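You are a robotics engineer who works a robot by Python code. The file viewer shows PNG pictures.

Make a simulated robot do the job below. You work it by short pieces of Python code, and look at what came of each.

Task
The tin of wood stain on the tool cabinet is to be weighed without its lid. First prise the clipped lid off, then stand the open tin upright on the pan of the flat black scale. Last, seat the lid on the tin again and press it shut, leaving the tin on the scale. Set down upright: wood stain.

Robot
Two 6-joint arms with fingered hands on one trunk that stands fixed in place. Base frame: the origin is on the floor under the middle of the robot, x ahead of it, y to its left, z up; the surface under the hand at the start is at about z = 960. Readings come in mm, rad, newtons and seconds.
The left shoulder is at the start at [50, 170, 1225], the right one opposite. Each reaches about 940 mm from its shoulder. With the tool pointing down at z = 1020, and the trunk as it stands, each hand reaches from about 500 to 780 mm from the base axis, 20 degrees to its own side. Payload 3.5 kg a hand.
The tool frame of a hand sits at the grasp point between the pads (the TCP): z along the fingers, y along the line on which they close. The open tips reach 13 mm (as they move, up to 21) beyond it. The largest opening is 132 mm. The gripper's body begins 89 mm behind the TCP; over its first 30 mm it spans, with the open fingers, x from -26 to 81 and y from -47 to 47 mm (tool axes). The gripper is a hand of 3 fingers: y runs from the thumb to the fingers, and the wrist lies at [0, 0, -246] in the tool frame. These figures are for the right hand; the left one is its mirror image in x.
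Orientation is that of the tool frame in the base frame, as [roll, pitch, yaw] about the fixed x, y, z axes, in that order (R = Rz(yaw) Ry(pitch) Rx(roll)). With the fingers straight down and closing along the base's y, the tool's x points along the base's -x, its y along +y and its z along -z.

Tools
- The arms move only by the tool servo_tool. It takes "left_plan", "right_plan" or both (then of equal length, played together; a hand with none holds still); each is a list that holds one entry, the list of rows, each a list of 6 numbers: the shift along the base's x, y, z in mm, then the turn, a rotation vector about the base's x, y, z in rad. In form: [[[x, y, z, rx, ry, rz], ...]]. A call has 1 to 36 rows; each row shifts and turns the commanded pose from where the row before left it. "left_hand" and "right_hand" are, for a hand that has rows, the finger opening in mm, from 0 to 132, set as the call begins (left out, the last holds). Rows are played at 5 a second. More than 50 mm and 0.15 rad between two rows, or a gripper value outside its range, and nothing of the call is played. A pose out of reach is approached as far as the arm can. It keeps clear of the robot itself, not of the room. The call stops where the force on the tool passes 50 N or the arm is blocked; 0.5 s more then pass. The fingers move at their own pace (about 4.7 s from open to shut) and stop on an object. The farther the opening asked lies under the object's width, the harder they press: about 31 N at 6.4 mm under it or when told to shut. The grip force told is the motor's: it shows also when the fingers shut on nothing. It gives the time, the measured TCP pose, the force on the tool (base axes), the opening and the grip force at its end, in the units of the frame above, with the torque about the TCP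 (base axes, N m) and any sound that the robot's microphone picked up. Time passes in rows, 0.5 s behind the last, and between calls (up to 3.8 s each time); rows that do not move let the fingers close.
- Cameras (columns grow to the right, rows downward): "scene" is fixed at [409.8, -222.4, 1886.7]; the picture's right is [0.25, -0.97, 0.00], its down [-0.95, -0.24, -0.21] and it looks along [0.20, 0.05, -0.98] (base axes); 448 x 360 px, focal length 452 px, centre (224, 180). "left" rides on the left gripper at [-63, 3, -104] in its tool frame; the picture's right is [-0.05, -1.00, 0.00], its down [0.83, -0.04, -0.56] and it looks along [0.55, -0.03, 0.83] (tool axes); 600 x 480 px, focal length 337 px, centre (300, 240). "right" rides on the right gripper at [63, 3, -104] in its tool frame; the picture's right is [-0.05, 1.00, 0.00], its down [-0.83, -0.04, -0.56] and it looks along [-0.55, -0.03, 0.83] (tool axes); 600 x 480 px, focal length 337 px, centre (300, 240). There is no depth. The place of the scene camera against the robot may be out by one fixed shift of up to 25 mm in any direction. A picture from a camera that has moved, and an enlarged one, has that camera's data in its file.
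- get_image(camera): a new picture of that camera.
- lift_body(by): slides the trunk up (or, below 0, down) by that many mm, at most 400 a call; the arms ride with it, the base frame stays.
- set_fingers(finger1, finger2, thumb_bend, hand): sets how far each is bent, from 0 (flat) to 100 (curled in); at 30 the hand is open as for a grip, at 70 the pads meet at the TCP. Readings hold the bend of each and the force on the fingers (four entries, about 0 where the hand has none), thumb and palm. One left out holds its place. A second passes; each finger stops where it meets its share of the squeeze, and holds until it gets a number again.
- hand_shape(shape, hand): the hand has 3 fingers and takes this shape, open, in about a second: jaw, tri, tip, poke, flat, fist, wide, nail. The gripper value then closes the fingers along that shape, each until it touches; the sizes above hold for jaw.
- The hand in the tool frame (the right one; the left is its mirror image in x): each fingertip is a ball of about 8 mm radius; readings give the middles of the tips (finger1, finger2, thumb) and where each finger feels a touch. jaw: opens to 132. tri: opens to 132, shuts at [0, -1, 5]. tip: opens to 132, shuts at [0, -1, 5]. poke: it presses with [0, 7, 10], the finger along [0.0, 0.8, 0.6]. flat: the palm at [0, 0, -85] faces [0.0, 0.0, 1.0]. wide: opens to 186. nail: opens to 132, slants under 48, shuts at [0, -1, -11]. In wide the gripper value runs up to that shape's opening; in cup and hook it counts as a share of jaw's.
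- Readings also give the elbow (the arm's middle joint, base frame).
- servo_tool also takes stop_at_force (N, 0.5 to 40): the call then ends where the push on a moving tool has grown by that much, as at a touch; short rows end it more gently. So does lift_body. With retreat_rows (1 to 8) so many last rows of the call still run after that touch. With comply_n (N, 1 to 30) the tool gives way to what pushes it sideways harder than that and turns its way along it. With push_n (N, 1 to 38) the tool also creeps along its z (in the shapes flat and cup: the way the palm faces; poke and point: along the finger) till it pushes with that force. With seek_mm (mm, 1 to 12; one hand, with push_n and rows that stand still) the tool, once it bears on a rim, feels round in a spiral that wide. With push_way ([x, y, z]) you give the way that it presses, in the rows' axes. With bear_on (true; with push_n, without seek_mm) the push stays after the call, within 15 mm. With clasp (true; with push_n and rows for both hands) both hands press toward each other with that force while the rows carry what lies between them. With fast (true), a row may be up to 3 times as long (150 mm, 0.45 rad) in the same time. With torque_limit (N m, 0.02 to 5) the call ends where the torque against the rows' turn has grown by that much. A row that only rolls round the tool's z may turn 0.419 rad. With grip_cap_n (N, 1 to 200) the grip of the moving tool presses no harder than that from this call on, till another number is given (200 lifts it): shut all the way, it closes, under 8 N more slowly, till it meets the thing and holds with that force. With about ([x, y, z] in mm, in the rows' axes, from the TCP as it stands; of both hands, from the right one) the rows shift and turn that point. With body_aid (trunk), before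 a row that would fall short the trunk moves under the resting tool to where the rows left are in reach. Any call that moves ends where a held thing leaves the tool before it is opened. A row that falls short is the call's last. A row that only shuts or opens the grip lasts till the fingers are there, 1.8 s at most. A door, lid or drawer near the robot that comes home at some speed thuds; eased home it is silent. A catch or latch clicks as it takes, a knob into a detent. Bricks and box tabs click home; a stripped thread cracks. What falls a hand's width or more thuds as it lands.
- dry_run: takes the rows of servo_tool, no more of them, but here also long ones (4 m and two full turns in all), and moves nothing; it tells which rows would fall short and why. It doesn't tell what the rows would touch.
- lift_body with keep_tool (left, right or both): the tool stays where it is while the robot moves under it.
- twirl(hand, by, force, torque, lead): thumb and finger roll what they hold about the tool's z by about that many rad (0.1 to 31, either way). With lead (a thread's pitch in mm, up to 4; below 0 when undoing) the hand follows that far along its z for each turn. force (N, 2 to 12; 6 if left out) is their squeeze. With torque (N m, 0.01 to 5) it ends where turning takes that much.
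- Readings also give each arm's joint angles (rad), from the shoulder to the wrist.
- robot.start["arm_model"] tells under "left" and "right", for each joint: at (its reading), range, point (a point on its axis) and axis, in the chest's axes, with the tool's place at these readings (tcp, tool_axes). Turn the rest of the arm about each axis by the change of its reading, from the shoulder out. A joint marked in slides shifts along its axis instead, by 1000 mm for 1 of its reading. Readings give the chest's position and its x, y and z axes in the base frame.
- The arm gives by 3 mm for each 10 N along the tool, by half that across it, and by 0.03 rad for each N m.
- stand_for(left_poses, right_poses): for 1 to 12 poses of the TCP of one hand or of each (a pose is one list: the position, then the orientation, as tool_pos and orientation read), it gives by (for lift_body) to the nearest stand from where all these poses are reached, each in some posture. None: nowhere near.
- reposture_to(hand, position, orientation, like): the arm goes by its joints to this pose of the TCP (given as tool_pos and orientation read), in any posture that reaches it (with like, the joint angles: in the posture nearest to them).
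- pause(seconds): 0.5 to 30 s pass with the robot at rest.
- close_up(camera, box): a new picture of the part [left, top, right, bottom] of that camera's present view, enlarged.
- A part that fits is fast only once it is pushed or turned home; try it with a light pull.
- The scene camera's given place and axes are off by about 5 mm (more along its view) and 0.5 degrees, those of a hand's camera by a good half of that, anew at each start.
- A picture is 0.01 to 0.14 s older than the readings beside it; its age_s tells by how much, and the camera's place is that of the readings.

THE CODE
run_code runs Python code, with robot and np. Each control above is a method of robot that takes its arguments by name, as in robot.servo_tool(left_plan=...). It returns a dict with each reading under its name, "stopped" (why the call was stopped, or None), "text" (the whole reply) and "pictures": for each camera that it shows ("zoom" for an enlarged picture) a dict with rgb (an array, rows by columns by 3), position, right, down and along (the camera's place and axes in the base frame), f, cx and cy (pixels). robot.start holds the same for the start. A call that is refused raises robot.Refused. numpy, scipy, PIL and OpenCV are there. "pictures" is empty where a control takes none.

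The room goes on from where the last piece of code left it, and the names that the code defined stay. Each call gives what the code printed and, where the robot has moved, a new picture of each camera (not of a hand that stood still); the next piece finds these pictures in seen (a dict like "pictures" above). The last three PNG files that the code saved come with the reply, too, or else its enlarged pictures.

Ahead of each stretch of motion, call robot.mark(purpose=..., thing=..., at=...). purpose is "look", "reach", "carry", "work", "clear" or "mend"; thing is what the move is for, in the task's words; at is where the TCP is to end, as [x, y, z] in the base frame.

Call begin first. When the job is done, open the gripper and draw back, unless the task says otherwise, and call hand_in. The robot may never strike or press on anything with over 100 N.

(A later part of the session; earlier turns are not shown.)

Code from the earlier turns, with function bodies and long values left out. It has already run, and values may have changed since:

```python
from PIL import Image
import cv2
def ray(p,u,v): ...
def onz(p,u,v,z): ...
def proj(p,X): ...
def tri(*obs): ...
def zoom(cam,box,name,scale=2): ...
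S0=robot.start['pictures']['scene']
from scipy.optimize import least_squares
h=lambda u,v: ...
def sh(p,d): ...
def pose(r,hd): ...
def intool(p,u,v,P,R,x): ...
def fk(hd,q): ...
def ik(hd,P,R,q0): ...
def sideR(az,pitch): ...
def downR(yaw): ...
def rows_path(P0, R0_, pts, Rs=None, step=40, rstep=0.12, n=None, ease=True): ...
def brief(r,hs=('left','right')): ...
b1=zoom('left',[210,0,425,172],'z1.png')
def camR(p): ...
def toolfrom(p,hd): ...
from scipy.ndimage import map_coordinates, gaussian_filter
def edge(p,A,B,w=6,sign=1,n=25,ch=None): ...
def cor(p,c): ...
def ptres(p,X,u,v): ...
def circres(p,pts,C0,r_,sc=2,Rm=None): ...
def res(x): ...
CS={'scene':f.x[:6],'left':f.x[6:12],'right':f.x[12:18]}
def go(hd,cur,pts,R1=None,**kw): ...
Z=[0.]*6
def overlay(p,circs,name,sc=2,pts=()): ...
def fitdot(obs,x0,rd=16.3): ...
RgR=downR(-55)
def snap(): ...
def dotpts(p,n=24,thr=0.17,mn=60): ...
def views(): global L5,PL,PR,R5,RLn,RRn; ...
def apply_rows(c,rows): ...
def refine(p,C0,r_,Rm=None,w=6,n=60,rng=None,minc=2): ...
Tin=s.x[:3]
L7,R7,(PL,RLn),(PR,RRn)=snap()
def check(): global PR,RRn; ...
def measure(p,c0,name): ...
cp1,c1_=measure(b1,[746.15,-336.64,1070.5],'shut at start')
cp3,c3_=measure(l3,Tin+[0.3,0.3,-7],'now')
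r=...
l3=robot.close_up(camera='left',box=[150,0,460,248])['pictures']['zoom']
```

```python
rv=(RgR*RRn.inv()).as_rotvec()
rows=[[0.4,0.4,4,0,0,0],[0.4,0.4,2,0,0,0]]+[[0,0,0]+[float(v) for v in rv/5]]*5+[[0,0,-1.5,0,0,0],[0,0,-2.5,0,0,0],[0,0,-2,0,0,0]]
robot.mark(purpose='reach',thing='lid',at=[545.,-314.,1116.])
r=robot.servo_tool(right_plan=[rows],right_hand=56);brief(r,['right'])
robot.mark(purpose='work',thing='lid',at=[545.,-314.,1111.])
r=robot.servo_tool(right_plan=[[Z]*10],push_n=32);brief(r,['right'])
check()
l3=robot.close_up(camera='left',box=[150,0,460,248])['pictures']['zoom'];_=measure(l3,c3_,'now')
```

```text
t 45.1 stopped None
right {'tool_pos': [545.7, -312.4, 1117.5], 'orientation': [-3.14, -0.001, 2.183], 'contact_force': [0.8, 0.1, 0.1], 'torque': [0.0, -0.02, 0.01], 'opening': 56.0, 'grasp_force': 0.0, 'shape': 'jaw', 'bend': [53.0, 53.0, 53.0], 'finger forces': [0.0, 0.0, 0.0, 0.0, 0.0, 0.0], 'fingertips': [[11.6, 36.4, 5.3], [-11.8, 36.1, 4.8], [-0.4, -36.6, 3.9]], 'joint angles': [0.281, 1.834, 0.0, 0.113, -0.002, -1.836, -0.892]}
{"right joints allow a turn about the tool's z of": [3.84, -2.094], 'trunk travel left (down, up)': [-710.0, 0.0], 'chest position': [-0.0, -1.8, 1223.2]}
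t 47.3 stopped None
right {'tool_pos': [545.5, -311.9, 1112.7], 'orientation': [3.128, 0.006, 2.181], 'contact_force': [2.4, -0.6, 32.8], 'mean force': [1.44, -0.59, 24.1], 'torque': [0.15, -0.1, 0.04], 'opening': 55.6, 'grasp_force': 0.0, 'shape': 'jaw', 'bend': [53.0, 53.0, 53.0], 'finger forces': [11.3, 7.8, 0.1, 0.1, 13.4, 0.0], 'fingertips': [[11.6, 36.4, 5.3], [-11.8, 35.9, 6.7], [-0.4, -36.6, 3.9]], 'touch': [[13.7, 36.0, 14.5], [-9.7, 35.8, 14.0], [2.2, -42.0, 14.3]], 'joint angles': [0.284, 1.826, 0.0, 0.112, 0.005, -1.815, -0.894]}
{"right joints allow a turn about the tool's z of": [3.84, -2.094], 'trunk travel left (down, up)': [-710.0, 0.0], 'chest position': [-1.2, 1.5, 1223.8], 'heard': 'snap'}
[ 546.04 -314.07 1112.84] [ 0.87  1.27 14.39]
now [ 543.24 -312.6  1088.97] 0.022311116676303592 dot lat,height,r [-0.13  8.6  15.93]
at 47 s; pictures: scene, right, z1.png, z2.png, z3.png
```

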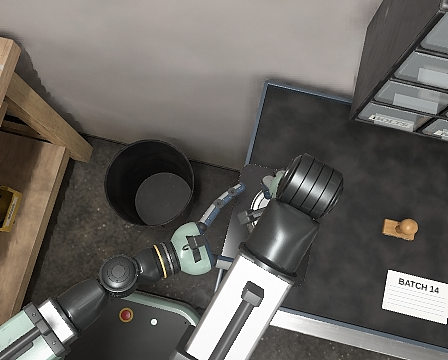

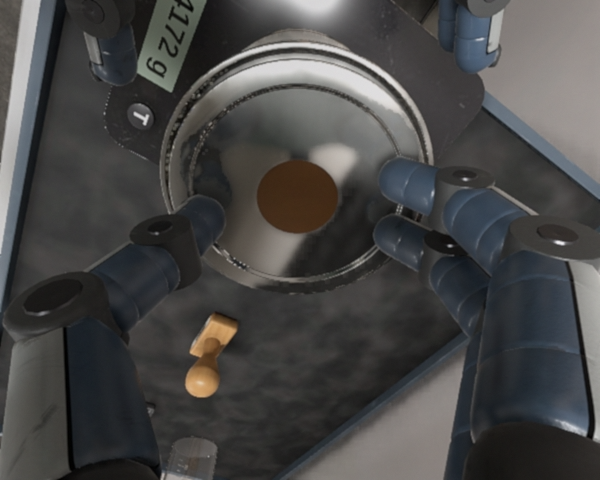

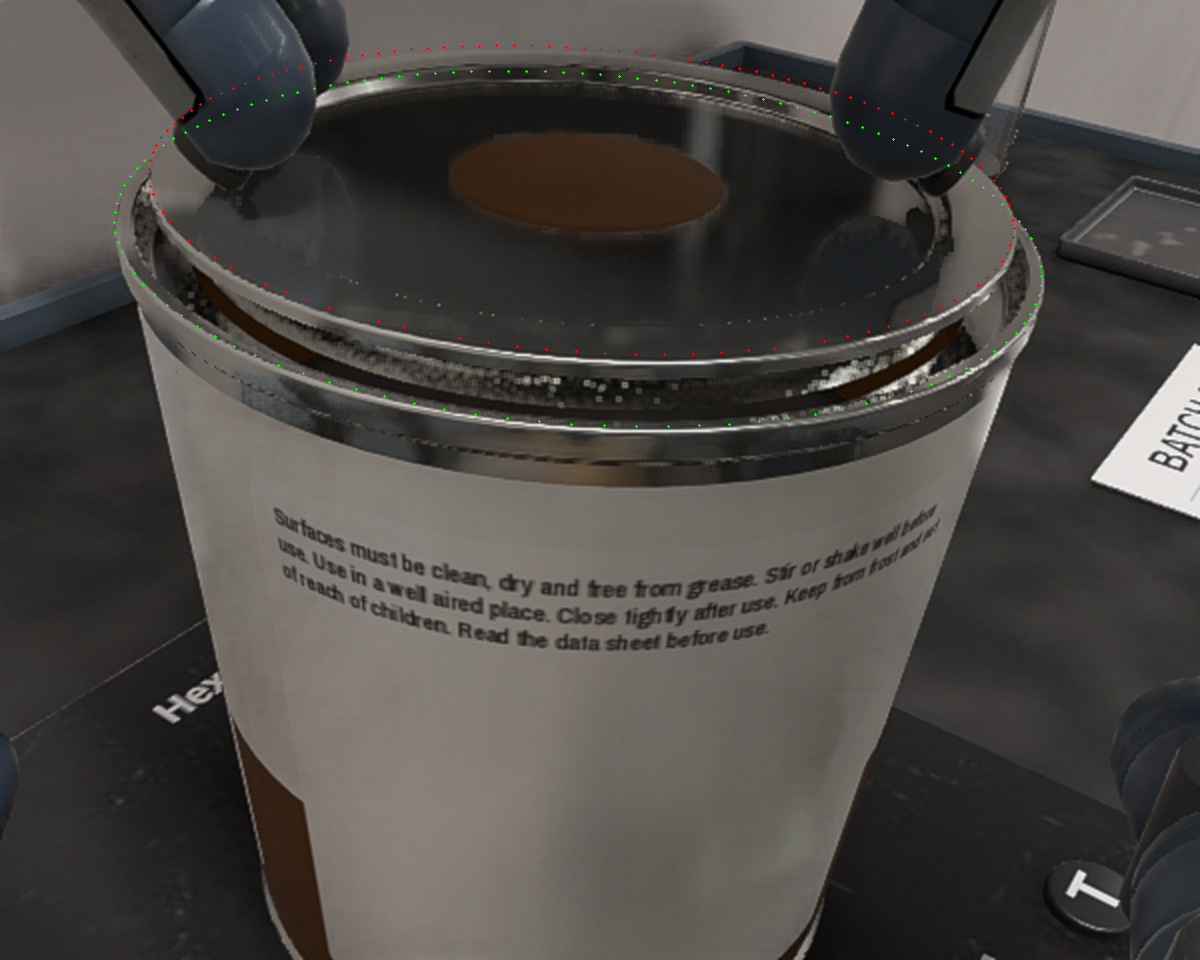

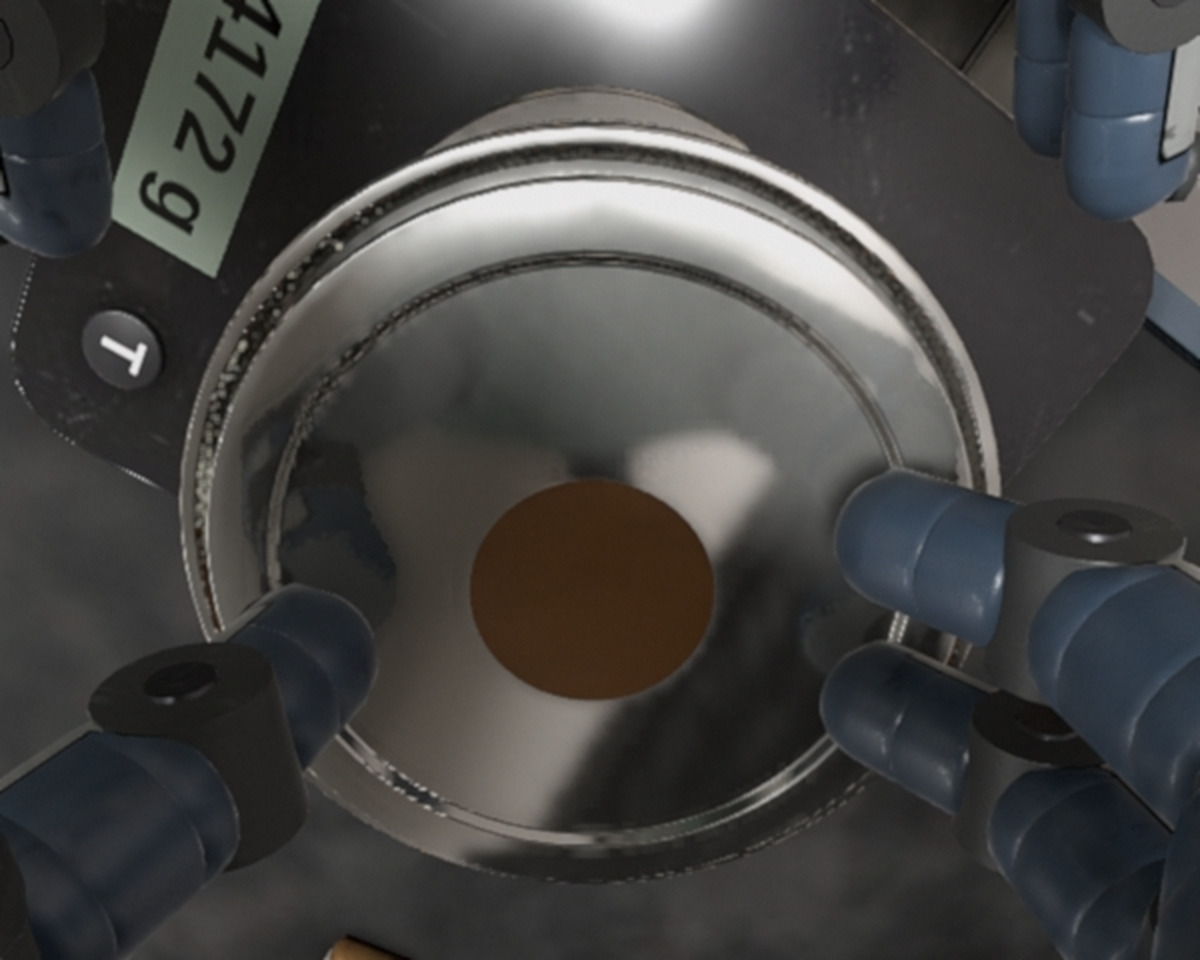

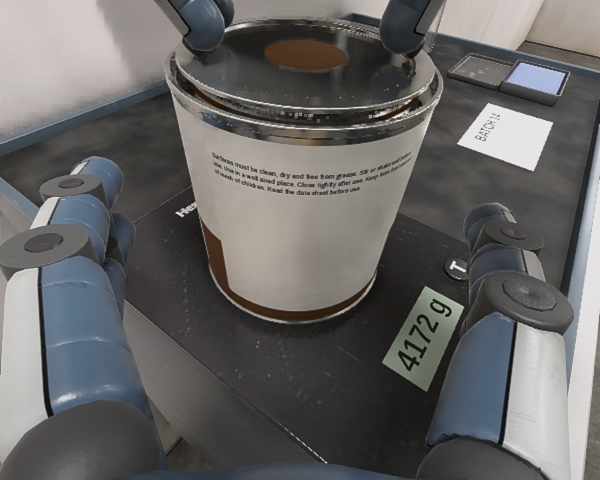

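```python
robot.mark(purpose='clear',thing='lid',at=[545.,-313.,1135.])
r=robot.servo_tool(right_plan=[[[0,0,8,0,0,0],[0,0,12,0,0,0],[0,0,14,0,0,0]]]);brief(r)
l3=zoom('left',[150,0,460,248],'z1.png');_=measure(l3,c3_,'now')
PLn,RLn=pose(r,'left');PRn,RRn=pose(r,'right')
endL=PLn+[-5,135,45];endR=np.array([480.,-440,1215])
rowsL=rows_path(PLn,RLn,[PLn+[6,20,8],PLn+[12,60,20],endL+[30,0,0]],n=9)
rowsR=rows_path(PRn,RRn,[PRn+[-5,-12,35],endR],n=9)
P=PLn.copy();q=np.array(r['left_joint angles'])
for row in rowsL:
    P=P+row[:3];q=ik('left',P,RLn,q);W=P+RLn.apply(r['left_fingertips']);print(P,round(q[3]*1000),np.linalg.norm(W[:,:2]-Tin[:2],axis=1)-54-9)
print(robot.dry_run(left_plan=[rowsL],right_plan=[rowsR])['text'])
```

```text
t 48.5 stopped None
left {'tool_pos': [514.1, -272.3, 1054.9], 'orientation': [-3.129, 1.342, 2.194], 'contact_force': [-0.8, -0.7, -0.7], 'torque': [-0.04, -0.01, 0.03], 'opening': 132.1, 'grasp_force': 0.0, 'shape': 'jaw', 'bend': [30.0, 30.0, 30.0], 'finger forces': [0.0, 0.0, 0.0, 0.0, 0.0, 0.0], 'fingertips': [[-11.4, 73.4, 6.8], [12.3, 74.2, 5.8], [-0.4, -75.2, 4.2]], 'joint angles': [-0.642, 1.3, 0.0, 0.003, 1.662, -0.311, -0.166]}
right {'tool_pos': [545.4, -312.5, 1133.0], 'orientation': [3.14, -0.003, 2.181], 'contact_force': [0.1, 0.0, 0.4], 'torque': [0.01, -0.01, -0.01], 'opening': 55.7, 'grasp_force': 0.0, 'shape': 'jaw', 'bend': [53.0, 53.0, 53.0], 'finger forces': [0.0, 0.1, 0.0, 0.0, 0.0, 0.1], 'fingertips': [[11.6, 36.4, 5.3], [-11.8, 35.9, 6.7], [-0.4, -36.6, 3.9]], 'joint angles': [0.281, 1.864, 0.0, 0.119, 0.0, -1.864, -0.892]}
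{"right joints allow a turn about the tool's z of": [3.84, -2.094], 'trunk travel left (down, up)': [-710.0, 0.0], 'chest position': [-0.3, -0.1, 1224.8]}
now [ 543.79 -311.69 1089.46] 0.024818796163565082 dot lat,height,r [-0.12  8.67 16.06]
[ 516.2  -266.23 1057.5 ] 2 [27.25 31.26 24.37]
[ 519.76 -253.85 1062.35] -3 [40.02 44.09 21.88]
[ 523.04 -234.46 1068.45] -13 [59.21 63.45 23.96]
[ 525.73 -214.71 1074.15] -21 [78.67 83.05 30.94]
[ 528.87 -195.24 1080.32] -29 [ 98.12 102.59  40.78]
[ 532.15 -175.85 1086.66] -36 [117.6  122.13  53.03]
[ 535.55 -156.53 1093.18] -41 [137.08 141.66  66.98]
[ 537.9  -143.7  1097.64] -44 [150.06 154.66  76.96]
[ 539.1 -137.3 1099.9] -45 [156.54 161.16  82.1 ]
left hand would fall short: row 2, 3, 4, 5, 6, 7, 8 (row 2: joint 3 at its end (1 is at the shoulder); short by 15.0 mm and 0.0 rad; the last pose is in reach with the trunk moved by -300.0 mm; with body_aid the robot looks for a place from which the rows are in reach)
left fingertips at the last pose, as now bent (base frame): [[606.0, -101.0, 1110.0], [602.0, -96.0, 1087.0], [481.0, -182.0, 1099.0]]
right fingertips at the last pose, as now bent (base frame): [[502.0, -410.0, 1210.0], [516.0, -430.0, 1209.0], [449.0, -462.0, 1212.0]]
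at 48 s; pictures: scene, right, z1.png
```

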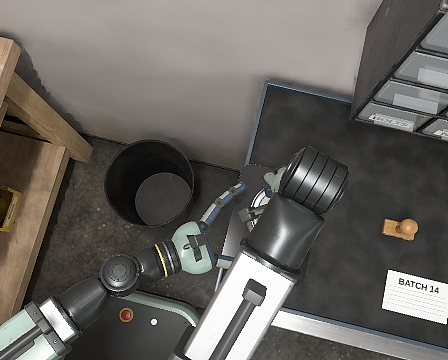

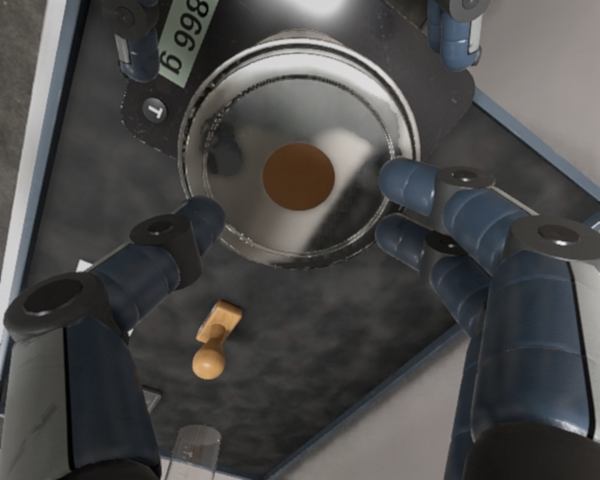

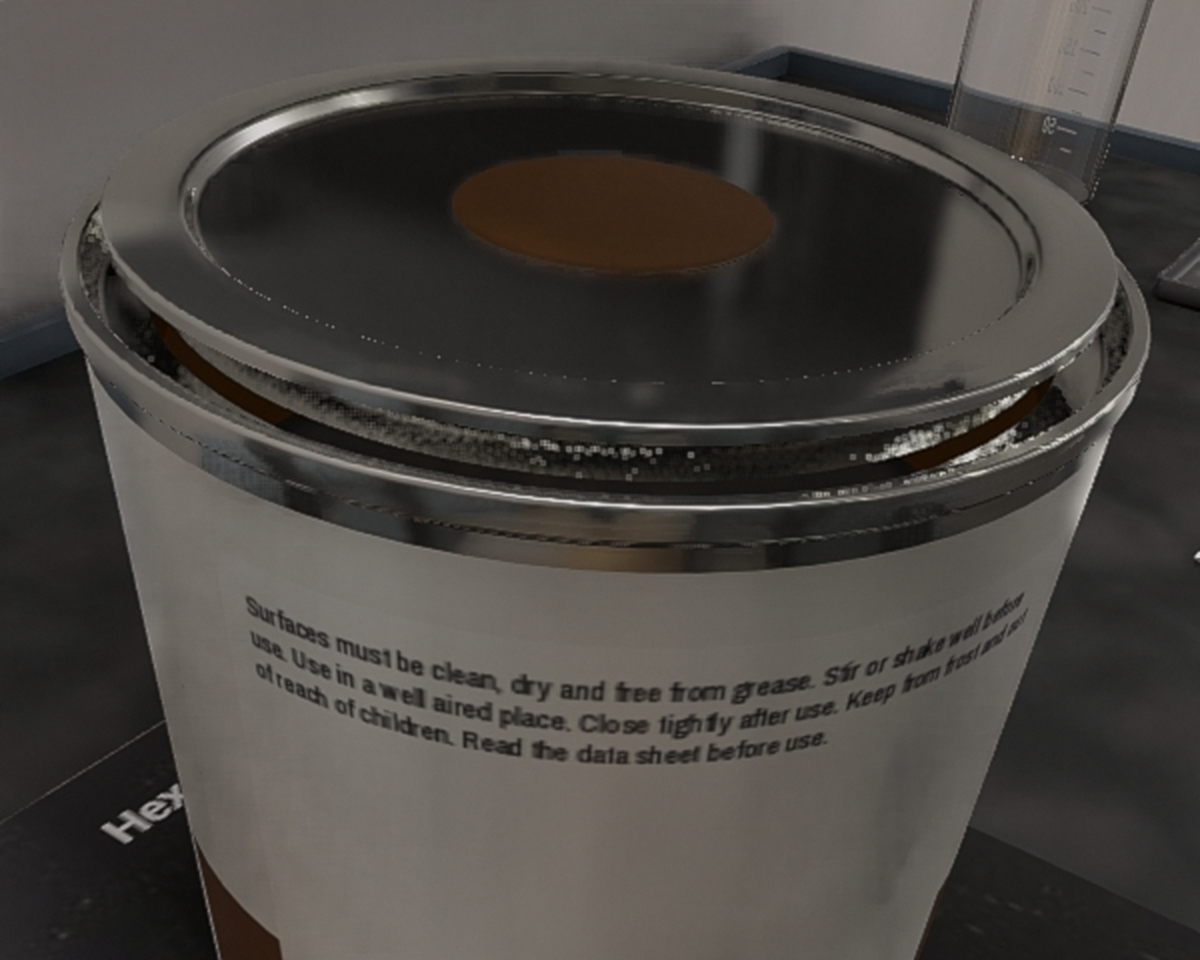

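```python
endL=np.array([560.,-140,1115]);RendL=sideR(-80,22)
rowsL=rows_path(PLn,RLn,[PLn+[14,18,10],PLn+[24,60,28],endL],RendL,n=10)
rowsR=rows_path(PRn,RRn,[PRn+[-5,-12,35],endR],n=10)
cc=(PLn.copy(),RLn);q=np.array(r['left_joint angles'])
for row in rowsL:
    cc=apply_rows(cc,[row]);q=ik('left',cc[0],cc[1],q);W=cc[0]+cc[1].apply(r['left_fingertips']+[[0,-59,-46]]);print(cc[0],round(q[3]*1000),np.linalg.norm(W[:,:2]-Tin[:2],axis=1)-54-9)
print(robot.dry_run(left_plan=[rowsL],right_plan=[rowsR])['text'])
```

```text
[ 518.42 -267.97 1057.5 ] 6 [25.8  29.78 22.98 48.7 ]
[ 525.83 -258.7  1062.65] 9 [35.8  39.93 18.06 48.02]
[ 531.69 -242.84 1070.16] 10 [49.92 54.59 19.7  55.33]
[ 535.28 -225.14 1077.51] 11 [64.36 69.7  28.59 68.25]
[ 539.33 -207.67 1084.92] 15 [78.67 84.67 40.6  82.73]
[ 544.06 -190.62 1092.39] 22 [92.8  99.41 54.46 98.01]
[ 549.07 -173.65 1099.89] 32 [106.85 114.06  69.97 114.24]
[ 554.38 -156.78 1107.43] 44 [120.82 128.63  86.63 131.16]
[ 558.09 -145.58 1112.47] 53 [130.1  138.29  98.21 142.73]
[ 560. -140. 1115.] 58 [134.73 143.11 104.1  148.58]
every row is in reach
left fingertips at the last pose, as now bent (base frame): [[635.0, -136.0, 1124.0], [634.0, -126.0, 1102.0], [488.0, -155.0, 1113.0]]
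right fingertips at the last pose, as now bent (base frame): [[502.0, -410.0, 1210.0], [516.0, -430.0, 1209.0], [449.0, -462.0, 1211.0]]
at 48 s; pictures: scene
```

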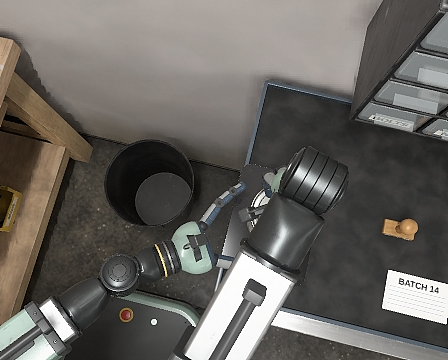

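```python
robot.mark(purpose='clear',thing='tin of wood stain',at=[float(v) for v in endR])
r=robot.servo_tool(left_plan=[rowsL],right_plan=[rowsR],right_hand=132);brief(r)
_=zoom('scene',[200,150,380,294],'z1.png')
_=zoom('left',[170,0,570,320],'z2.png')
S9=robot.get_image(camera='scene')['pictures']['scene']
Image.fromarray(np.dstack([S0['rgb'].mean(2),S9['rgb'].mean(2),S9['rgb'].mean(2)]).astype(np.uint8)).resize((896,720),Image.LANCZOS).save('z3.png')
```

```text
t 51.1 stopped None
left {'tool_pos': [558.2, -140.5, 1115.5], 'orientation': [3.134, 1.186, 1.737], 'contact_force': [0.0, -1.2, -0.5], 'torque': [-0.04, 0.01, -0.05], 'opening': 132.1, 'grasp_force': 0.1, 'shape': 'jaw', 'bend': [30.0, 30.0, 30.0], 'finger forces': [0.0, 0.0, 0.0, 0.0, 0.1, 0.0], 'fingertips': [[-11.4, 73.4, 6.8], [12.3, 74.2, 5.8], [-0.4, -75.2, 4.2]], 'joint angles': [-0.178, 1.538, 0.0, 0.058, 1.175, -1.232, 0.103]}
right {'tool_pos': [478.6, -439.6, 1215.1], 'orientation': [3.14, -0.003, 2.181], 'contact_force': [-0.3, 0.8, 0.9], 'torque': [-0.01, -0.04, 0.01], 'opening': 131.7, 'grasp_force': 0.1, 'shape': 'jaw', 'bend': [30.0, 29.0, 30.0], 'finger forces': [0.0, 0.0, 0.0, 0.1, 0.1, 0.0], 'fingertips': [[12.0, 73.7, 5.4], [-11.7, 74.4, 4.9], [-0.3, -75.5, 4.2]], 'joint angles': [0.56, 2.009, 0.0, 0.14, 0.0, -2.011, -1.171]}
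{"left joints allow a turn about the tool's z of": [2.967, -2.793], "right joints allow a turn about the tool's z of": [4.189, -1.745], 'trunk travel left (down, up)': [-710.0, 0.0], 'chest position': [-0.3, 0.0, 1224.9]}
at 51 s; pictures: scene, right, left, z1.png, z2.png, z3.png
```

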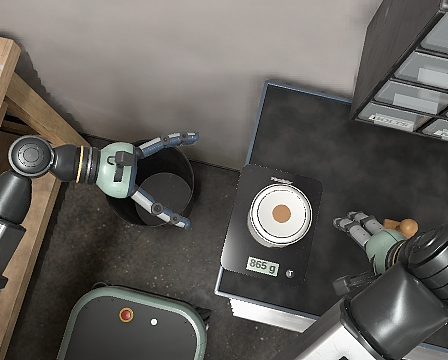

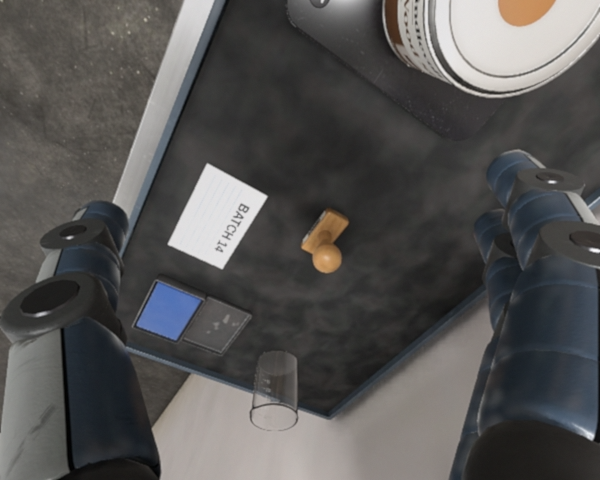

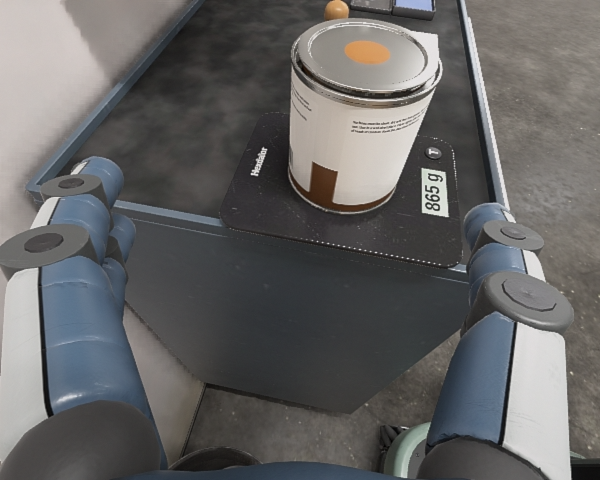

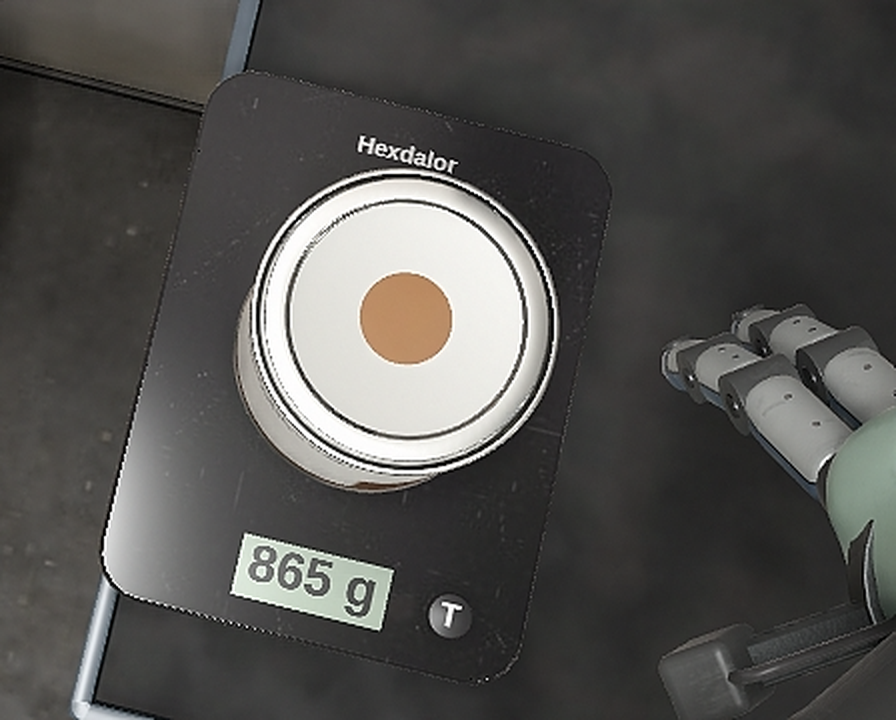

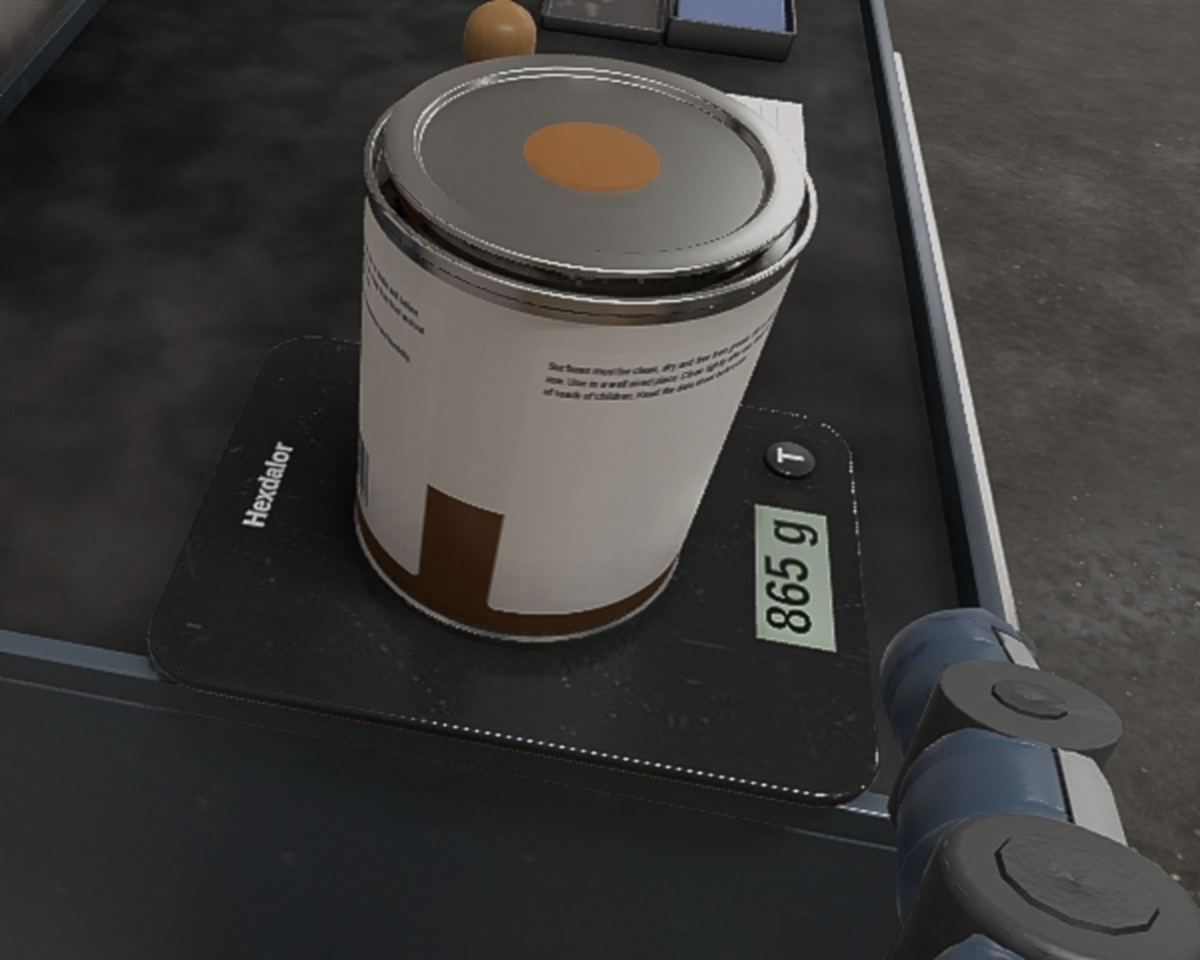

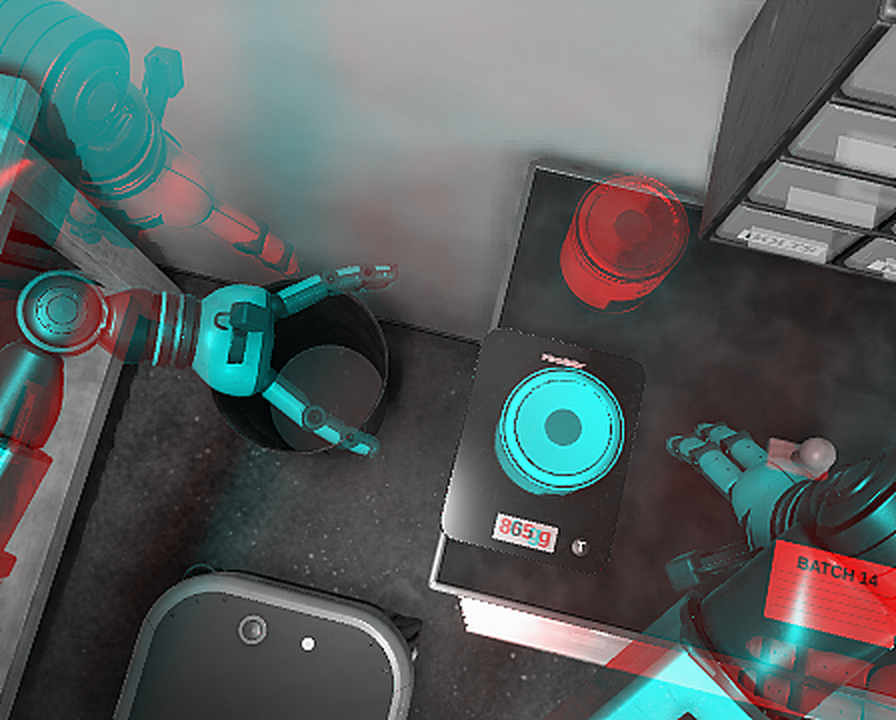

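Request:
hand_in()

```text
Handed in.
```

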